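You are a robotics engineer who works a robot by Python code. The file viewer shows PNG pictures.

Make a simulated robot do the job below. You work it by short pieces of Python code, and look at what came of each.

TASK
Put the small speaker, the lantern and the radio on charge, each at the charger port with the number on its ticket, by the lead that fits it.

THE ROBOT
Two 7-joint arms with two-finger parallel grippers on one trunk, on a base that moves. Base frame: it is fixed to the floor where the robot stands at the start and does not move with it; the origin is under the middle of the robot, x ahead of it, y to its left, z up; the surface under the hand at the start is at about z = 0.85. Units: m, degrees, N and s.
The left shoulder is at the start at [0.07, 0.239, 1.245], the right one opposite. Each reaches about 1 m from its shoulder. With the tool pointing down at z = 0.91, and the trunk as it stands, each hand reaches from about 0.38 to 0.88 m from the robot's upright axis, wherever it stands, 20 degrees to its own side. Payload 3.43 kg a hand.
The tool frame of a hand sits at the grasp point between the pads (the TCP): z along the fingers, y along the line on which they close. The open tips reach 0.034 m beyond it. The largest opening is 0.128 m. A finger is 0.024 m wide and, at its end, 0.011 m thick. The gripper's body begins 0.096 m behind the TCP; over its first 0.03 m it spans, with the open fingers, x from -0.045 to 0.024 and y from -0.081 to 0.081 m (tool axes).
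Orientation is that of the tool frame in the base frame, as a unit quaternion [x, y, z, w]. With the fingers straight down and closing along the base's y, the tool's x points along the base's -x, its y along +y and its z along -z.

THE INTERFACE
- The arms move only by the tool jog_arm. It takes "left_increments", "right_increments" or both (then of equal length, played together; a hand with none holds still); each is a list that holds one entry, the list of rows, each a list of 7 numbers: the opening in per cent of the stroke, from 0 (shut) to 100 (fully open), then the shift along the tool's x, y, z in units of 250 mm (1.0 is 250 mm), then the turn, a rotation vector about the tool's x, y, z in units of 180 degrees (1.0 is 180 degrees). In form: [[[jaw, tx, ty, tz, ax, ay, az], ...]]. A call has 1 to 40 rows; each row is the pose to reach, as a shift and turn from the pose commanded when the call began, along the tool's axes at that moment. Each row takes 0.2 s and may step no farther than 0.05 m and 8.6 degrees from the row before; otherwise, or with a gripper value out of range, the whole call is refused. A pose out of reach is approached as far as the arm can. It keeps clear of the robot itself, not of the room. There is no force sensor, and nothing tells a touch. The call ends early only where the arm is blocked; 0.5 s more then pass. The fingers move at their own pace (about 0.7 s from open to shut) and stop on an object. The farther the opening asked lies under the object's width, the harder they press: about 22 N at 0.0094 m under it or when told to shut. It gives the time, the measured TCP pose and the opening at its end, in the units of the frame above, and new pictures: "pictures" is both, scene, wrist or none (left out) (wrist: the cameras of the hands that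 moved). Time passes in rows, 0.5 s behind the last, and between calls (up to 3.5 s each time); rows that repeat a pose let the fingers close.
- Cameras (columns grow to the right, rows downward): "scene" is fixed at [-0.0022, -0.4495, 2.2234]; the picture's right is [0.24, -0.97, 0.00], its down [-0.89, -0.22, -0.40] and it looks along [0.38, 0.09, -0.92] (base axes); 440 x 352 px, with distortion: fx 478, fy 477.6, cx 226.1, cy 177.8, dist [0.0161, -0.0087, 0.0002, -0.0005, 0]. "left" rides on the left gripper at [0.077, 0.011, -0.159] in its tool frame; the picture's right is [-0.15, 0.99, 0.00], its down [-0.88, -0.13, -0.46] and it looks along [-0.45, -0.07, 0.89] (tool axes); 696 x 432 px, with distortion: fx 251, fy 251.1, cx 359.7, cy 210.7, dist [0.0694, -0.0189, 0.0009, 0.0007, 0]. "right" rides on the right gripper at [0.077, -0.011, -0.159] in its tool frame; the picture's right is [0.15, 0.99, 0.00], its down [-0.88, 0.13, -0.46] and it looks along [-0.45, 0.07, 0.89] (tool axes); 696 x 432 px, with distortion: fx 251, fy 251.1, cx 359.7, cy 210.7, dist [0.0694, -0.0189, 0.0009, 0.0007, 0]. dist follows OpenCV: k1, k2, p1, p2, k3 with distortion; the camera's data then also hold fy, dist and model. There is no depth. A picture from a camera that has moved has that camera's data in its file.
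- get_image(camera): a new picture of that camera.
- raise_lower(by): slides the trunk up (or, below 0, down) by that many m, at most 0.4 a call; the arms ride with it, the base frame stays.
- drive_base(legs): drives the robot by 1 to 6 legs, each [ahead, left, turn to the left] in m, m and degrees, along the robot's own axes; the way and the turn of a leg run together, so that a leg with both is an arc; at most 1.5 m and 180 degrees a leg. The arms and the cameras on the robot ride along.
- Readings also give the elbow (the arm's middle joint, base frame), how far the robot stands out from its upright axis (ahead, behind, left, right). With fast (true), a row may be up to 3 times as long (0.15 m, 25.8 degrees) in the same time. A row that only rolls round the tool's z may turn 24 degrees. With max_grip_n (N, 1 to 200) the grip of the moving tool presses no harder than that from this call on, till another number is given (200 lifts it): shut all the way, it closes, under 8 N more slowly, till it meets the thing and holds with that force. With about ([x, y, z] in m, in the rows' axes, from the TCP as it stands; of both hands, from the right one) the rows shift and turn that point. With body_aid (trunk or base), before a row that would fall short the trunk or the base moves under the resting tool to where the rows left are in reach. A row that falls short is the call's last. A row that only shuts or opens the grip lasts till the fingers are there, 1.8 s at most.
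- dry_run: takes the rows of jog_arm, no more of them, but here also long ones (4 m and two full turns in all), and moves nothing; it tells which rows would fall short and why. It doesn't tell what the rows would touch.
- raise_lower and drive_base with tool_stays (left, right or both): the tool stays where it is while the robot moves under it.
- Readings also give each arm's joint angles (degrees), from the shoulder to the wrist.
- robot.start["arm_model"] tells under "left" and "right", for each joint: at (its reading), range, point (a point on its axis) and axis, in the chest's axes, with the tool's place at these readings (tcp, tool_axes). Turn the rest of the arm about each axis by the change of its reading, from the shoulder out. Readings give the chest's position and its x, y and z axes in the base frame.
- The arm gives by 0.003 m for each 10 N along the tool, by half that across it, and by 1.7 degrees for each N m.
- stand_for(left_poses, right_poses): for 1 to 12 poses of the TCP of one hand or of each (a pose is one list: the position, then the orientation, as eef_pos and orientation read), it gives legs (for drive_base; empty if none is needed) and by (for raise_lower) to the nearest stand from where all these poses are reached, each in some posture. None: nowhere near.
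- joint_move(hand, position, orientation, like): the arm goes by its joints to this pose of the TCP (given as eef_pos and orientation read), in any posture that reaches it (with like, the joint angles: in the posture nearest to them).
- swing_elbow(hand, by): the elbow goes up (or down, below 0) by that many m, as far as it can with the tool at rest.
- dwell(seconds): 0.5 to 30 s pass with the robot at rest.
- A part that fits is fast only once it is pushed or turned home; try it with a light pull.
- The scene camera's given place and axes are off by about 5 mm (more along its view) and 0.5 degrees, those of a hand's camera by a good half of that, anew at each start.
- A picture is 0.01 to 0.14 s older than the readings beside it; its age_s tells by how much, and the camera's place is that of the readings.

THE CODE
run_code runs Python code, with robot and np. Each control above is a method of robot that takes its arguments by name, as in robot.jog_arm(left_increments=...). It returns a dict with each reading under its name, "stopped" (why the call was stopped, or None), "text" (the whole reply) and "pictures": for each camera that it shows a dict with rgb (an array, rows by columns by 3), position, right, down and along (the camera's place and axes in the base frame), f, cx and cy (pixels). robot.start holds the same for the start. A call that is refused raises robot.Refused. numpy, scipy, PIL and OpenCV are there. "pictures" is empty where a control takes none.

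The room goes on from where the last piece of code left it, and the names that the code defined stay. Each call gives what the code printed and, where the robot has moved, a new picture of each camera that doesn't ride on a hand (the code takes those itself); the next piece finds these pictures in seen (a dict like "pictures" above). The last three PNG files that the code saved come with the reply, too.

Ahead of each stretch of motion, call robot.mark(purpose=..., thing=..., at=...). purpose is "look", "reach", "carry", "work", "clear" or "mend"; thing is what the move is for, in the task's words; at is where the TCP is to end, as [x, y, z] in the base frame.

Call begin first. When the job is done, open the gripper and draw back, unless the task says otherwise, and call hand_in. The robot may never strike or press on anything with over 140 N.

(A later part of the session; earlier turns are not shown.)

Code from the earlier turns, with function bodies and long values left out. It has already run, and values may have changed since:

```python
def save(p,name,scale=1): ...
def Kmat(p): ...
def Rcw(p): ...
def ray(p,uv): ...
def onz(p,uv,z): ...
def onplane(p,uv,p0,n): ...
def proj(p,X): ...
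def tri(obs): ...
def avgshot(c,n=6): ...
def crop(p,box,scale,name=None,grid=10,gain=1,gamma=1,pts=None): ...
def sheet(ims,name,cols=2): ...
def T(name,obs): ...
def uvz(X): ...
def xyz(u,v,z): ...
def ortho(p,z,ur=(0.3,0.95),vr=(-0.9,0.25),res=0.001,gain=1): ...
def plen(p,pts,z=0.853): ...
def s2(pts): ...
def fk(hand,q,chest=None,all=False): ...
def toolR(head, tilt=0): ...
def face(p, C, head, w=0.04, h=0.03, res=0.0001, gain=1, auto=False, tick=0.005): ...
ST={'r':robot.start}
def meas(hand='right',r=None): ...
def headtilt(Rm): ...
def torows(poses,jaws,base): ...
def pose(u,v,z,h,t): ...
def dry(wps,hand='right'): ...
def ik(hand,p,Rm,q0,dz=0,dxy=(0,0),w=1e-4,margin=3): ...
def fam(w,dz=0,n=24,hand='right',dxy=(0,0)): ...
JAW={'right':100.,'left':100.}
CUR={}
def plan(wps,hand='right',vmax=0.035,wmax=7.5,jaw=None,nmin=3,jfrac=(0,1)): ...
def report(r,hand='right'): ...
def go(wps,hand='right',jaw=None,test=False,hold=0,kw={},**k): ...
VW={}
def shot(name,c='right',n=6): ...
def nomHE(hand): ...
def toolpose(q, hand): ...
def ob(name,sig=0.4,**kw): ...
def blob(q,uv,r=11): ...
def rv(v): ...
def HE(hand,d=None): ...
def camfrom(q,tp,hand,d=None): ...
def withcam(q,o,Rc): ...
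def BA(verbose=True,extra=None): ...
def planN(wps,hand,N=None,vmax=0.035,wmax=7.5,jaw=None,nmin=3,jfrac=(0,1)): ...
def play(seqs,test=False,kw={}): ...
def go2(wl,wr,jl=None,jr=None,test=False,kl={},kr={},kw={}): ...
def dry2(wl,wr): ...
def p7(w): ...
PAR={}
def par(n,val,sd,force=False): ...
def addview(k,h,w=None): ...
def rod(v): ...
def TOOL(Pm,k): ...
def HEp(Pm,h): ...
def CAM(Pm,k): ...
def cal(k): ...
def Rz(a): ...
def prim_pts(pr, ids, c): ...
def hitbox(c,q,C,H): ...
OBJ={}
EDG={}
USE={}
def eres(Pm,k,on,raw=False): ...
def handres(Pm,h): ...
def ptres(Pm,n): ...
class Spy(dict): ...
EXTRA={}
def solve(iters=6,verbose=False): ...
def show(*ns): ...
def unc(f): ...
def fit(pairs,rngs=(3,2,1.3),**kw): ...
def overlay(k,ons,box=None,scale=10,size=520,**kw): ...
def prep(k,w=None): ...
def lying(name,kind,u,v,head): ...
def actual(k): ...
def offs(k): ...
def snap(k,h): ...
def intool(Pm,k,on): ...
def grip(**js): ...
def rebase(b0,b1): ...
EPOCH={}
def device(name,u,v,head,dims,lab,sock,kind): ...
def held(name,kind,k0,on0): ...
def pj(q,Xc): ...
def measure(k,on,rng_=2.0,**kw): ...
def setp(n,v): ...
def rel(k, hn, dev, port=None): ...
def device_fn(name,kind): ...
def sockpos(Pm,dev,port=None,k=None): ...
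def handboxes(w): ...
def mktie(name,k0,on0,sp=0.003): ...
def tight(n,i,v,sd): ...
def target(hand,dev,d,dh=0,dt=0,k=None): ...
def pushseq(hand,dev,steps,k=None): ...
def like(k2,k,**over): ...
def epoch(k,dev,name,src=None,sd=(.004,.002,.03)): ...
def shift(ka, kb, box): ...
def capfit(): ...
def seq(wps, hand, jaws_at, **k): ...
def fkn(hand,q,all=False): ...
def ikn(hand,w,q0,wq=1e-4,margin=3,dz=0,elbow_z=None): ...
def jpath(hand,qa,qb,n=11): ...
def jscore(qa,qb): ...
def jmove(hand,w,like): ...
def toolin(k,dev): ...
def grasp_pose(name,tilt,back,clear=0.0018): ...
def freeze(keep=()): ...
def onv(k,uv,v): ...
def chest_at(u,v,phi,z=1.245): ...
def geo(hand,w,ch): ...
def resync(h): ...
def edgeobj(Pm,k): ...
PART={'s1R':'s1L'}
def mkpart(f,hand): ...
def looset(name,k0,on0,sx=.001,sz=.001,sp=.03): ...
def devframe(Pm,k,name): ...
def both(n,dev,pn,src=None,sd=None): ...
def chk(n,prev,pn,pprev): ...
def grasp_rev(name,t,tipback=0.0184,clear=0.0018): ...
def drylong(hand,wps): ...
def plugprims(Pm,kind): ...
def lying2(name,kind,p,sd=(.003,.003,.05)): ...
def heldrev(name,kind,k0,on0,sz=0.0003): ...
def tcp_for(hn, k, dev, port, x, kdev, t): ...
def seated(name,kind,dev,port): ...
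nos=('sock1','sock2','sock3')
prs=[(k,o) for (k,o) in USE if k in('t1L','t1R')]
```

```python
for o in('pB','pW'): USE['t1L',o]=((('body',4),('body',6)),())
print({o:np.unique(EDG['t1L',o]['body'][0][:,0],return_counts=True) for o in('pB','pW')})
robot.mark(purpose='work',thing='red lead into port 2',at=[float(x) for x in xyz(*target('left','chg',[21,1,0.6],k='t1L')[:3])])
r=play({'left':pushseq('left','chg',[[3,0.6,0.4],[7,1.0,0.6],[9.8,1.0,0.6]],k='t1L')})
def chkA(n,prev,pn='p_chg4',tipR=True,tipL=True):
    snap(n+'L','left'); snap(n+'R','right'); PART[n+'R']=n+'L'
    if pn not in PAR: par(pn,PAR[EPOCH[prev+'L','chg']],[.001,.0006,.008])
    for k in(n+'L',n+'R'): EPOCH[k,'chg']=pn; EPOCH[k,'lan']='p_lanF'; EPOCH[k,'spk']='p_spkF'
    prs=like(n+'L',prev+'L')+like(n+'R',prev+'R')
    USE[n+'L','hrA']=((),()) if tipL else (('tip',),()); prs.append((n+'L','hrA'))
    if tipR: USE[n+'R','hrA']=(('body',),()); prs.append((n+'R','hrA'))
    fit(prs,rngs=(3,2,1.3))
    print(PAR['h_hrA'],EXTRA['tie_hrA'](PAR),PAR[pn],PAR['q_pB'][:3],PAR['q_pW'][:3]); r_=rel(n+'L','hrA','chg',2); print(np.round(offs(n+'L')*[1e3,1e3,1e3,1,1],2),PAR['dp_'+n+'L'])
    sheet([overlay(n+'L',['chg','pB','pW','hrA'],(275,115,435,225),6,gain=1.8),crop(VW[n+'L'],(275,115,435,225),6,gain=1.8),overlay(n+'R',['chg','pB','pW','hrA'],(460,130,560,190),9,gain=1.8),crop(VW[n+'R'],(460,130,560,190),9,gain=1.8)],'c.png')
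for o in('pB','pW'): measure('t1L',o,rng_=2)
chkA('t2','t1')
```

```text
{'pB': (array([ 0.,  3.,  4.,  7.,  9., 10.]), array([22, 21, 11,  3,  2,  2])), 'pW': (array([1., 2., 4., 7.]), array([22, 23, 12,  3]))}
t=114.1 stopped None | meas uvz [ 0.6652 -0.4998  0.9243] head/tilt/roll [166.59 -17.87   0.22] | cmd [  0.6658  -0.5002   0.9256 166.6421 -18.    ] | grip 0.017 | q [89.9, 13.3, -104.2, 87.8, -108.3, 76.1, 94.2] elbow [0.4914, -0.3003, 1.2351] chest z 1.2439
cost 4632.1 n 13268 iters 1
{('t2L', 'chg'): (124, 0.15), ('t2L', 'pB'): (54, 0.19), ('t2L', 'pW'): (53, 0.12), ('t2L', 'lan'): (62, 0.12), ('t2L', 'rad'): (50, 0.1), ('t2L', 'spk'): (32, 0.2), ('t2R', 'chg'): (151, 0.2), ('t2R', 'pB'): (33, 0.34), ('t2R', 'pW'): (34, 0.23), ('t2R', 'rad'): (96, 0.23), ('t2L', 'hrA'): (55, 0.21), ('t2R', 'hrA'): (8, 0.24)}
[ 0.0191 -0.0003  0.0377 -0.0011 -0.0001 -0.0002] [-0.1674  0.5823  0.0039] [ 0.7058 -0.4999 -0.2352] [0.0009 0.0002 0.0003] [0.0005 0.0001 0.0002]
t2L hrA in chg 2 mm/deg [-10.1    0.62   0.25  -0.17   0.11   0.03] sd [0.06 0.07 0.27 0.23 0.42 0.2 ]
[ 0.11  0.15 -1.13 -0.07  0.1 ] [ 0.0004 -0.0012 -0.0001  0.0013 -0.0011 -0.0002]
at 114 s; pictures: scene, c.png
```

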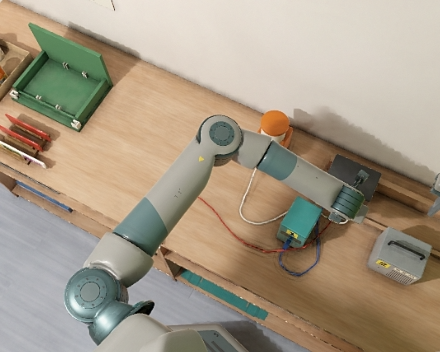

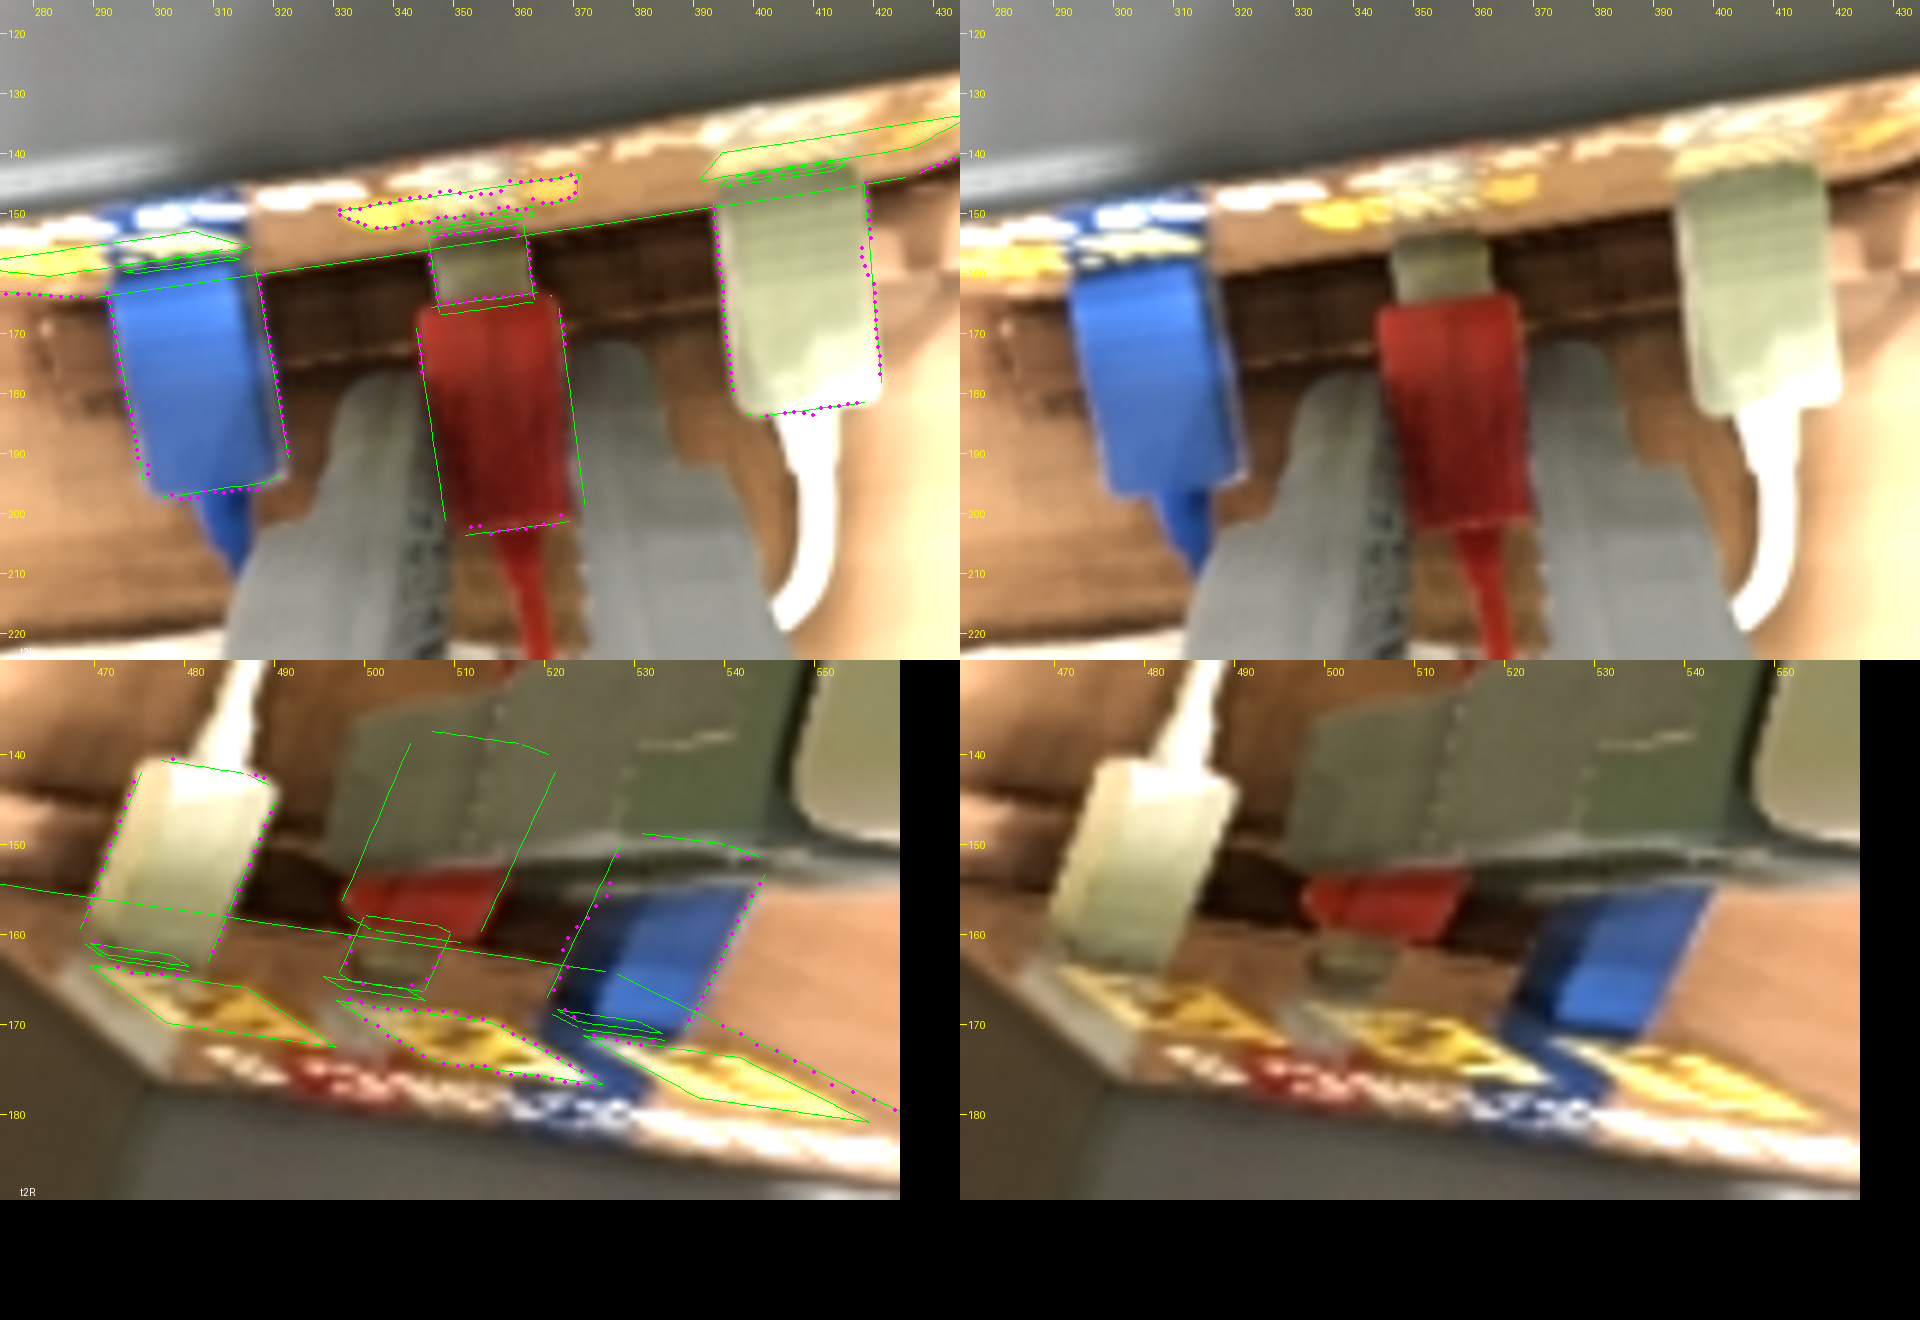

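```python
r=play({'left':pushseq('left','chg',[[0.5,-0.3,0.3],[2,-0.3,0.3],[4.5,-0.3,0.3],[7,-0.3,0.3]],k='t2L')})
for k in('t2L','t2R'): USE[k,'chg']=(USE[k,'chg'][0]+('lab2',),USE[k,'chg'][1]); measure(k,'chg',rng_=1.3)
USE['t2R','pB']=((('body',5),('body',7),('body',9),('body',11),('body',8),('body',10)),()); measure('t2R','pB',rng_=1.3)
chkA('t3','t2','p_chg5',tipR=False,tipL=False)
```

```text
t=115.1 stopped None | meas uvz [ 0.6703 -0.4996  0.924 ] head/tilt/roll [166.66 -17.59  -0.2 ] | cmd [  0.6728  -0.5004   0.9259 166.6421 -18.    ] | grip 0.017 | q [89.9, 13.0, -104.1, 86.2, -107.5, 76.2, 92.7] elbow [0.4923, -0.3002, 1.236] chest z 1.243
cost 4855.4 n 13792 iters 4
{('t3L', 'chg'): (76, 0.18), ('t3L', 'pB'): (51, 0.21), ('t3L', 'pW'): (53, 0.12), ('t3L', 'lan'): (65, 0.14), ('t3L', 'rad'): (48, 0.1), ('t3L', 'spk'): (29, 0.15), ('t3R', 'chg'): (112, 0.25), ('t3R', 'pB'): (25, 0.38), ('t3R', 'pW'): (34, 0.27), ('t3R', 'rad'): (96, 0.26), ('t3L', 'hrA'): (31, 0.13)}
[ 0.0191 -0.0002  0.0376 -0.0016  0.     -0.0009] [-0.1826  0.3285 -0.0349] [ 0.7059 -0.4998 -0.237 ] [0.0009 0.0003 0.0004] [0.0007 0.     0.0002]
t3L hrA in chg 2 mm/deg [-5.96  0.17  0.69  0.13  0.5   0.06] sd [0.07 0.07 0.26 0.23 0.42 0.2 ]
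[-2.44 -0.02 -0.89 -0.11  0.48] [-0.0003 -0.0014 -0.      0.0002  0.0008 -0.0018]
at 115 s; pictures: scene, c.png
```

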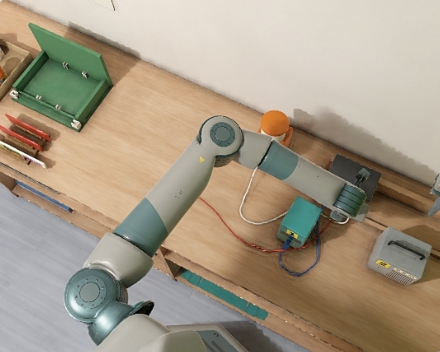

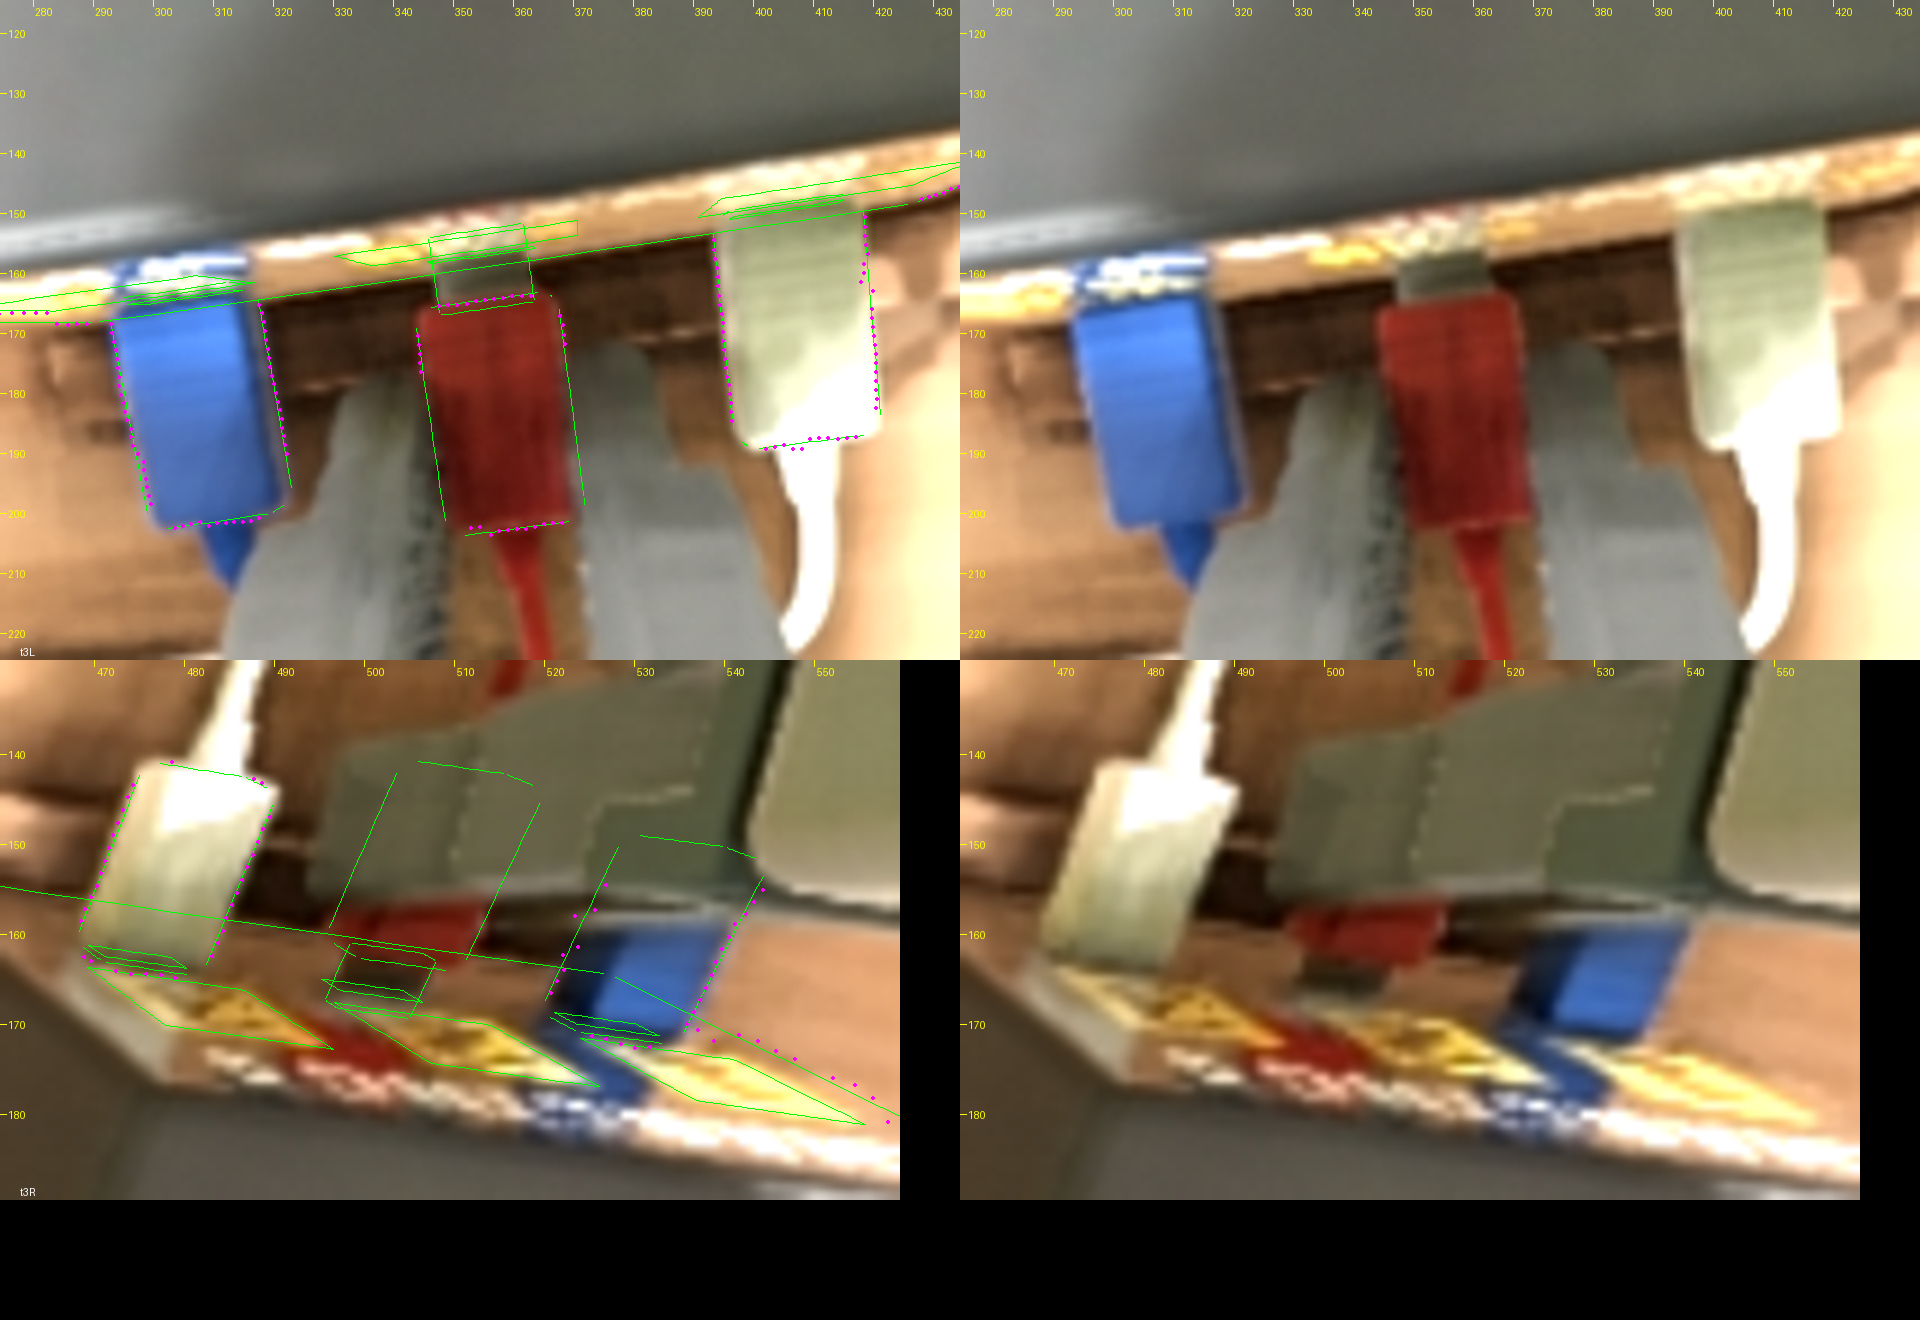

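```python
r=play({'left':pushseq('left','chg',[[2.5,0,-0.1],[5,0,-0.2],[7.5,0,-0.2],[9.6,0,-0.2]],k='t3L')})
USE.pop(('t3R','pB')); EDG.pop(('t3R','pB'))
for k in('t3L','t3R'): USE[k,'chg']=(USE[k,'chg'][0]+(('body',8),('body',9),('body',10),('body',11)) if k=='t3L' else USE[k,'chg'][0],USE[k,'chg'][1]); measure(k,'chg',rng_=1.3)
chkA('t4','t3','p_chg6',tipR=False,tipL=False)
```

```text
t=116.4 stopped None | meas uvz [ 0.6759 -0.4999  0.9261] head/tilt/roll [166.46 -17.11  -0.3 ] | cmd [  0.6824  -0.5003   0.9257 166.6421 -18.    ] | grip 0.017 | q [89.7, 12.7, -103.9, 84.4, -106.8, 75.9, 90.9] elbow [0.4896, -0.3031, 1.2346] chest z 1.2446
cost 5000.5 n 14267 iters 1
{('t4L', 'chg'): (35, 0.16), ('t4L', 'pB'): (41, 0.23), ('t4L', 'pW'): (52, 0.15), ('t4L', 'lan'): (68, 0.15), ('t4L', 'rad'): (47, 0.11), ('t4L', 'spk'): (26, 0.18), ('t4R', 'chg'): (114, 0.16), ('t4R', 'pW'): (35, 0.25), ('t4R', 'rad'): (96, 0.29), ('t4L', 'hrA'): (31, 0.17)}
[ 0.0191 -0.0002  0.0376 -0.0019  0.0009 -0.0016] [-0.124   0.2783 -0.1505] [ 0.7054 -0.4997 -0.2344] [0.0011 0.0003 0.0003] [0.0009 0.     0.0003]
t4L hrA in chg 2 mm/deg [ 0.48 -0.16  0.92  0.24  0.98 -0.15] sd [0.11 0.07 0.26 0.23 0.42 0.19]
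[-5.84 -0.32 -0.28 -0.13  0.9 ] [ 0.0004 -0.0006  0.      0.0009 -0.0007  0.0005]
at 116 s; pictures: scene, c.png
```

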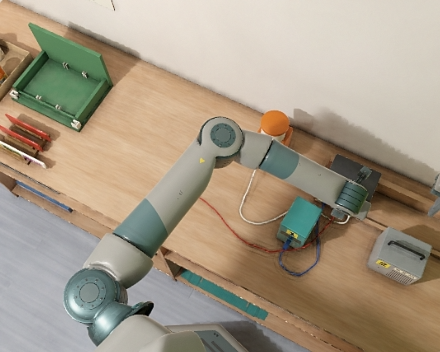

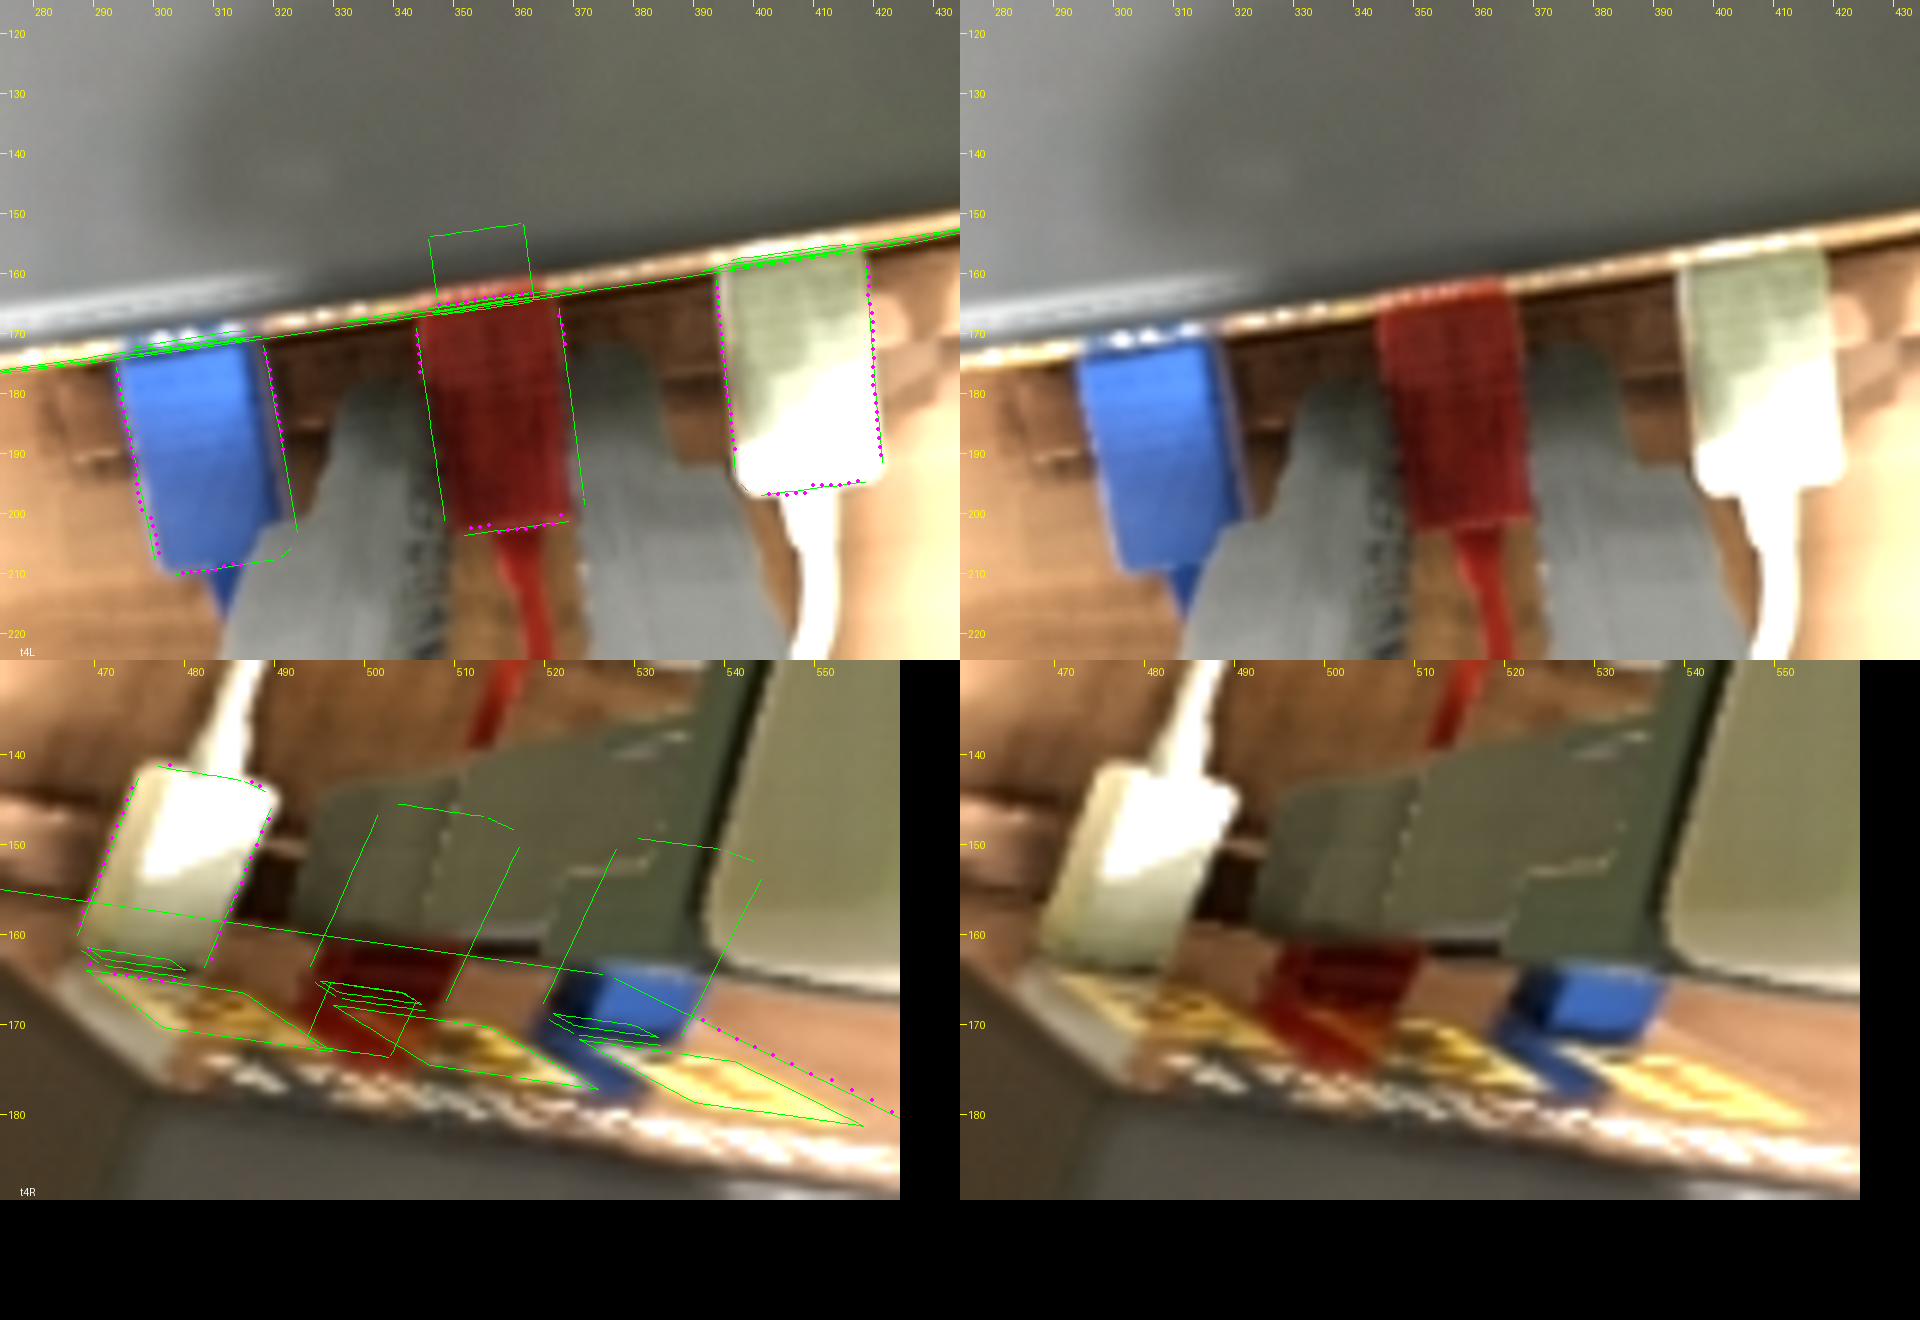

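```python
r=play({'left':pushseq('left','chg',[[0.8,0,0],[-2.5,0,0],[-5.5,0,0],[-7.3,0,0]],k='t4L')})
chkA('t5','t4','p_chg7',tipR=False,tipL=False)
```

```text
t=117.5 stopped None | meas uvz [ 0.6755 -0.4999  0.9257] head/tilt/roll [166.55 -17.81  -0.25] | cmd [  0.6751  -0.5004   0.9257 166.6421 -18.    ] | grip 0.017 | q [89.8, 12.8, -104.0, 85.5, -107.8, 76.1, 92.2] elbow [0.4931, -0.3048, 1.2366] chest z 1.2439
cost 5182.0 n 14805 iters 1
{('t5L', 'chg'): (34, 0.12), ('t5L', 'pB'): (41, 0.23), ('t5L', 'pW'): (52, 0.12), ('t5L', 'lan'): (67, 0.12), ('t5L', 'rad'): (46, 0.09), ('t5L', 'spk'): (26, 0.27), ('t5R', 'chg'): (112, 0.17), ('t5R', 'pW'): (35, 0.21), ('t5R', 'rad'): (94, 0.22), ('t5L', 'hrA'): (31, 0.18)}
[ 0.0191 -0.0001  0.0376 -0.0022  0.0015 -0.002 ] [-0.0941  0.264  -0.2171] [ 0.7054 -0.4997 -0.2336] [0.0012 0.0003 0.0004] [0.001  0.     0.0003]
t5L hrA in chg 2 mm/deg [ 0.56 -0.15  0.9   0.14  0.26 -0.15] sd [0.1  0.07 0.26 0.23 0.42 0.19]
[ 1.09 -0.17 -0.66 -0.06  0.16] [-0.0003 -0.0012 -0.0007  0.0006 -0.      0.0003]
at 117 s; pictures: scene, c.png
```

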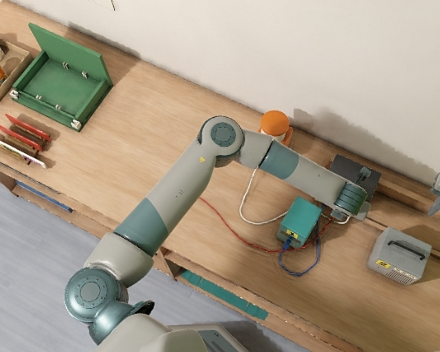

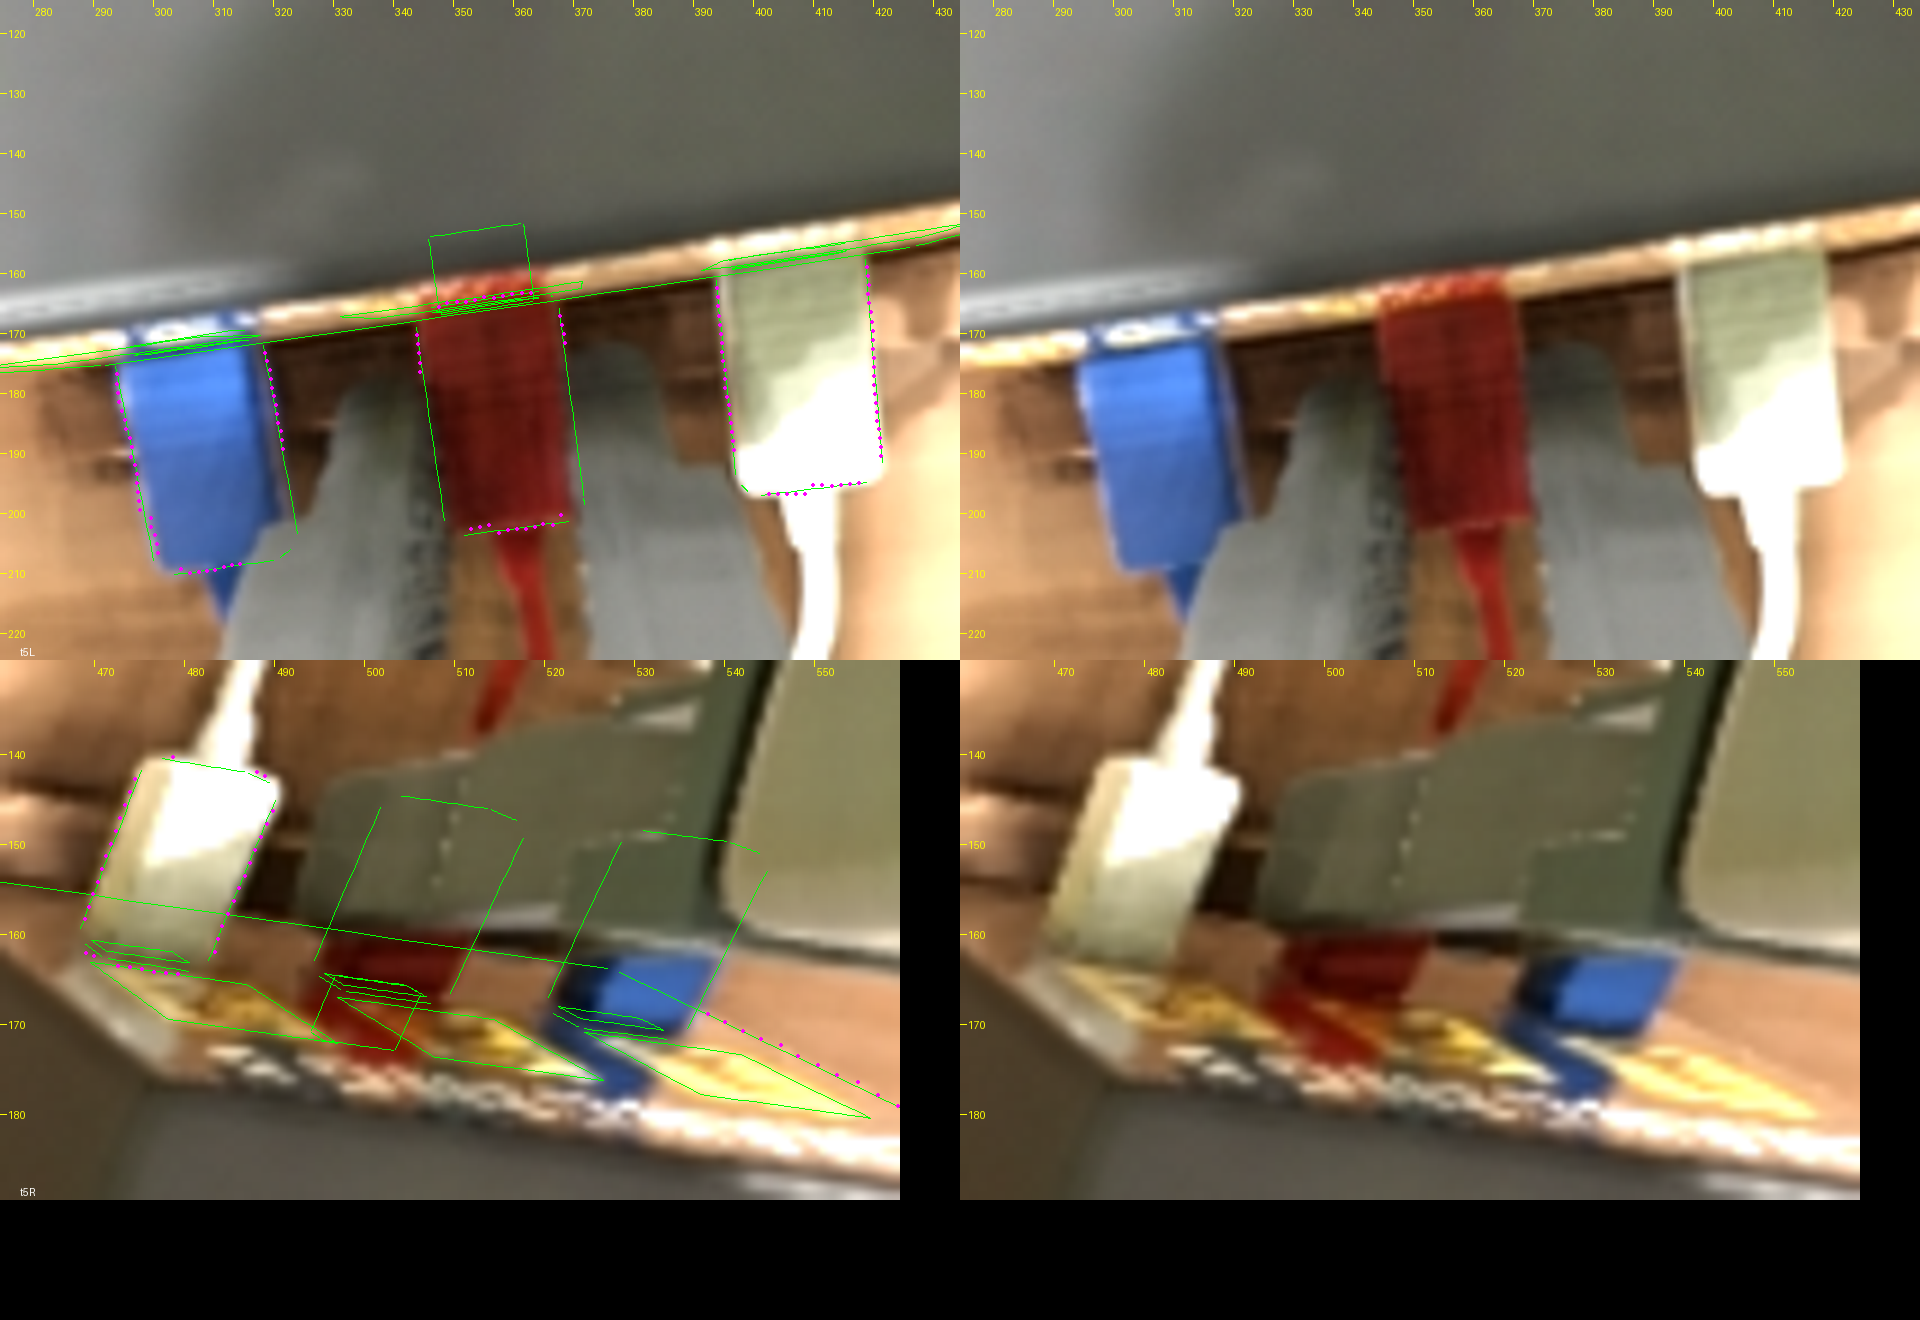

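```python
snap('S12','scene')
sheet([ortho(cal('S12'),0.853,(0.3,0.8),(-0.8,0.15),0.001),ortho(cal('t5L'),0.853,(0.3,0.8),(-0.8,0.15),0.001)],'a.png',1)
crop(VW['S12'],(120,170,340,300),8,'b.png')
save(VW['t5L'],'c.png',2)
```

```text
at 117 s; pictures: a.png, b.png, c.png
```

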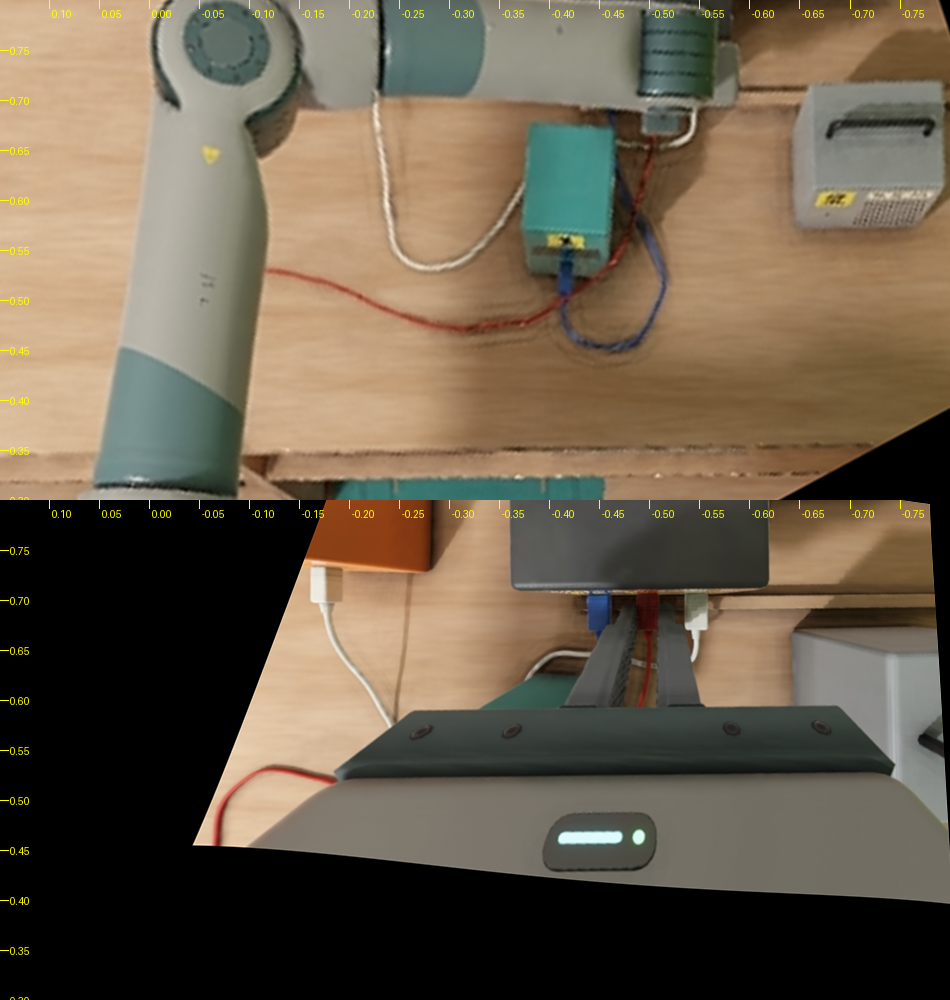

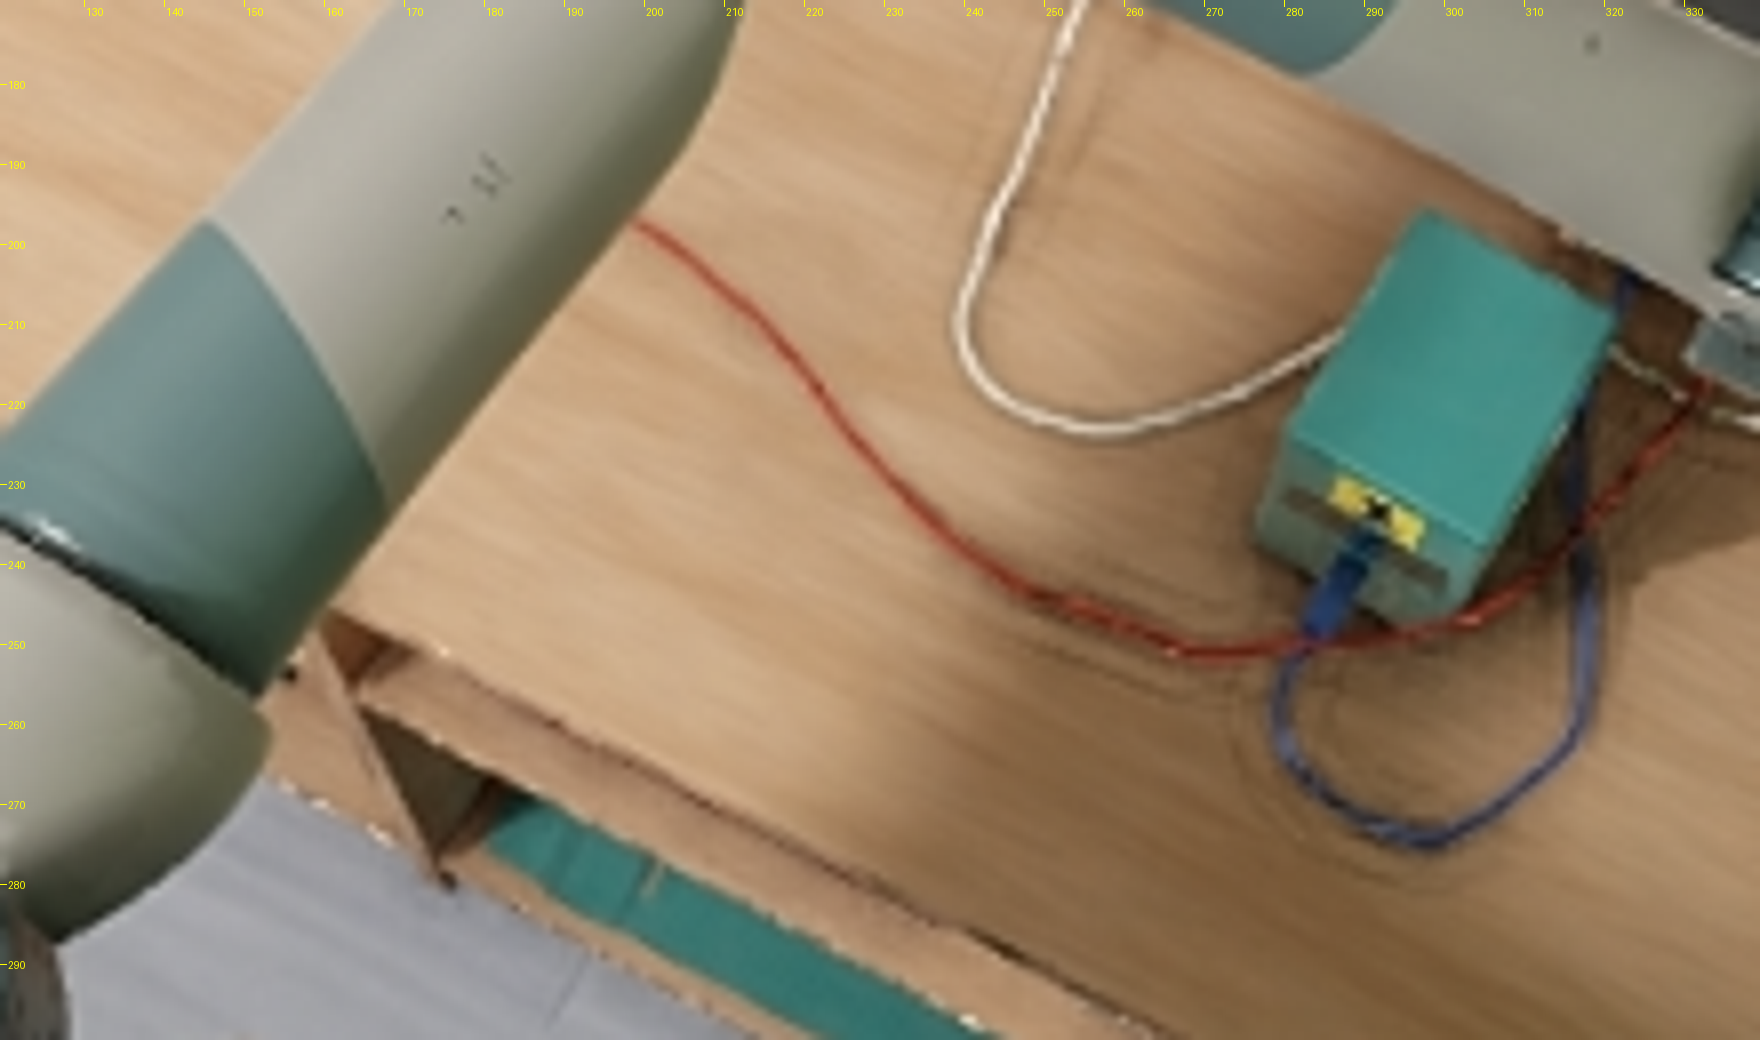

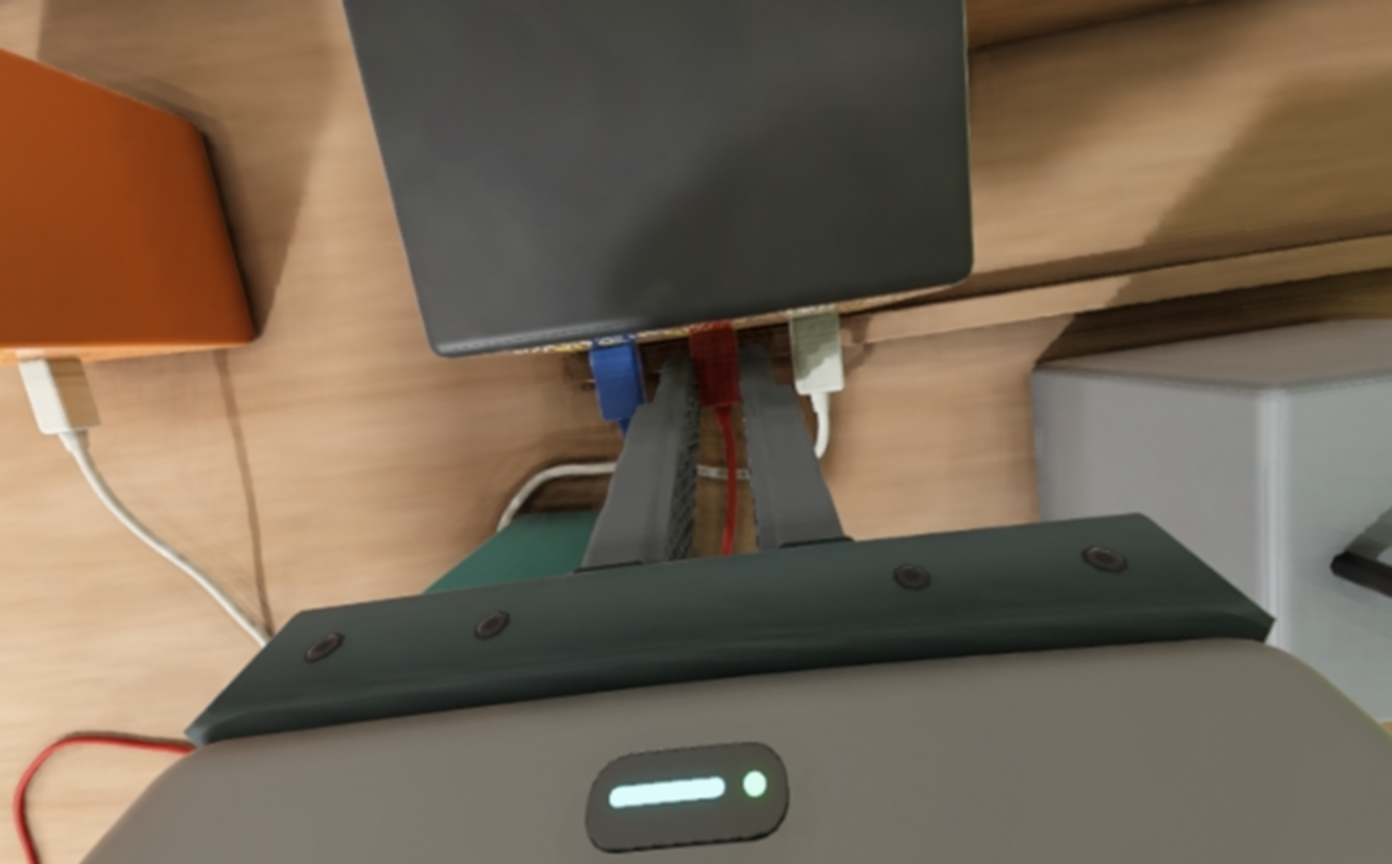

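```python
WL=[(0.653,-0.502,0.992,166.7,-18),(0.62,-0.45,1.04,152,-18),(0.55,-0.30,1.03,110,-18),(0.455,-0.125,0.99,55,-18),(0.41,-0.05,0.96,30,-18)]
for w in WL: print(np.round(geo('left',w,ST['r']),3))
J0=JAW['left']; JAW['left']=22; go(WL,'left',test=True); Wi,_=plan(WL,'left'); JAW['left']=J0; print(np.round(Wi[:9],3))
```

```text
[ 0.589  9.845 -0.544]
[ 0.522 19.428 -0.547]
[ 0.401 46.708 -0.516]
[ 0.366 75.627 -0.394]
[ 0.368 84.61  -0.335]
24 rows: every row is in reach
[[  0.674  -0.501   0.93  166.651 -18.   ]
 [  0.668  -0.502   0.951 166.683 -18.   ]
 [  0.657  -0.502   0.982 166.7   -18.   ]
 [  0.644  -0.494   1.011 164.511 -18.   ]
 [  0.631  -0.472   1.032 158.079 -18.   ]
 [  0.618  -0.446   1.04  150.861 -18.   ]
 [  0.605  -0.42    1.039 143.643 -18.   ]
 [  0.592  -0.394   1.038 136.425 -18.   ]
 [  0.581  -0.368   1.036 129.207 -18.   ]]
at 117 s; pictures: scene
```

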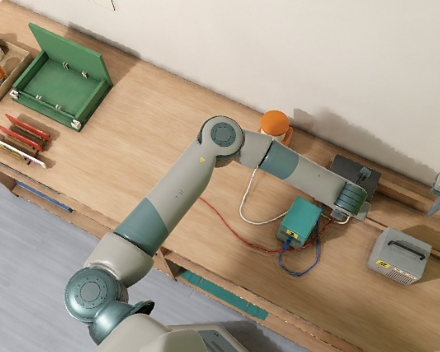

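```python
robot.mark(purpose='clear',thing='red plug in port 2',at=[float(x) for x in xyz(*CUR['left'][:3])])
grip(left=22)
robot.mark(purpose='reach',thing='red lead, pin end',at=[float(x) for x in xyz(*WL[-1][:3])])
r=go(WL,'left')
if r:
    snap('d1L','left'); snap('d1R','right'); save(VW['d1L'],'a.png',2); save(VW['d1R'],'b.png',2)
```

```text
t=118.0 stopped None | meas uvz [ 0.6756 -0.5011  0.9274] head/tilt/roll [166.57 -17.8   -0.36] | cmd [  0.6751  -0.5004   0.9257 166.6421 -18.    ] | grip 0.028 | q [89.9, 12.8, -104.0, 85.5, -107.7, 76.2, 92.2] elbow [0.4931, -0.3048, 1.2366] chest z 1.2439
t=124.0 stopped None | meas uvz [ 0.4108 -0.0512  0.9608] head/tilt/roll [ 29.93 -17.87   0.01] | cmd [  0.41  -0.05   0.96  30.   -18.  ] | grip 0.028 | q [90.8, 89.0, -102.3, 134.5, -80.6, 77.7, -78.6] elbow [0.3254, 0.2012, 1.2381] chest z 1.2459
at 124 s; pictures: scene, a.png, b.png
```

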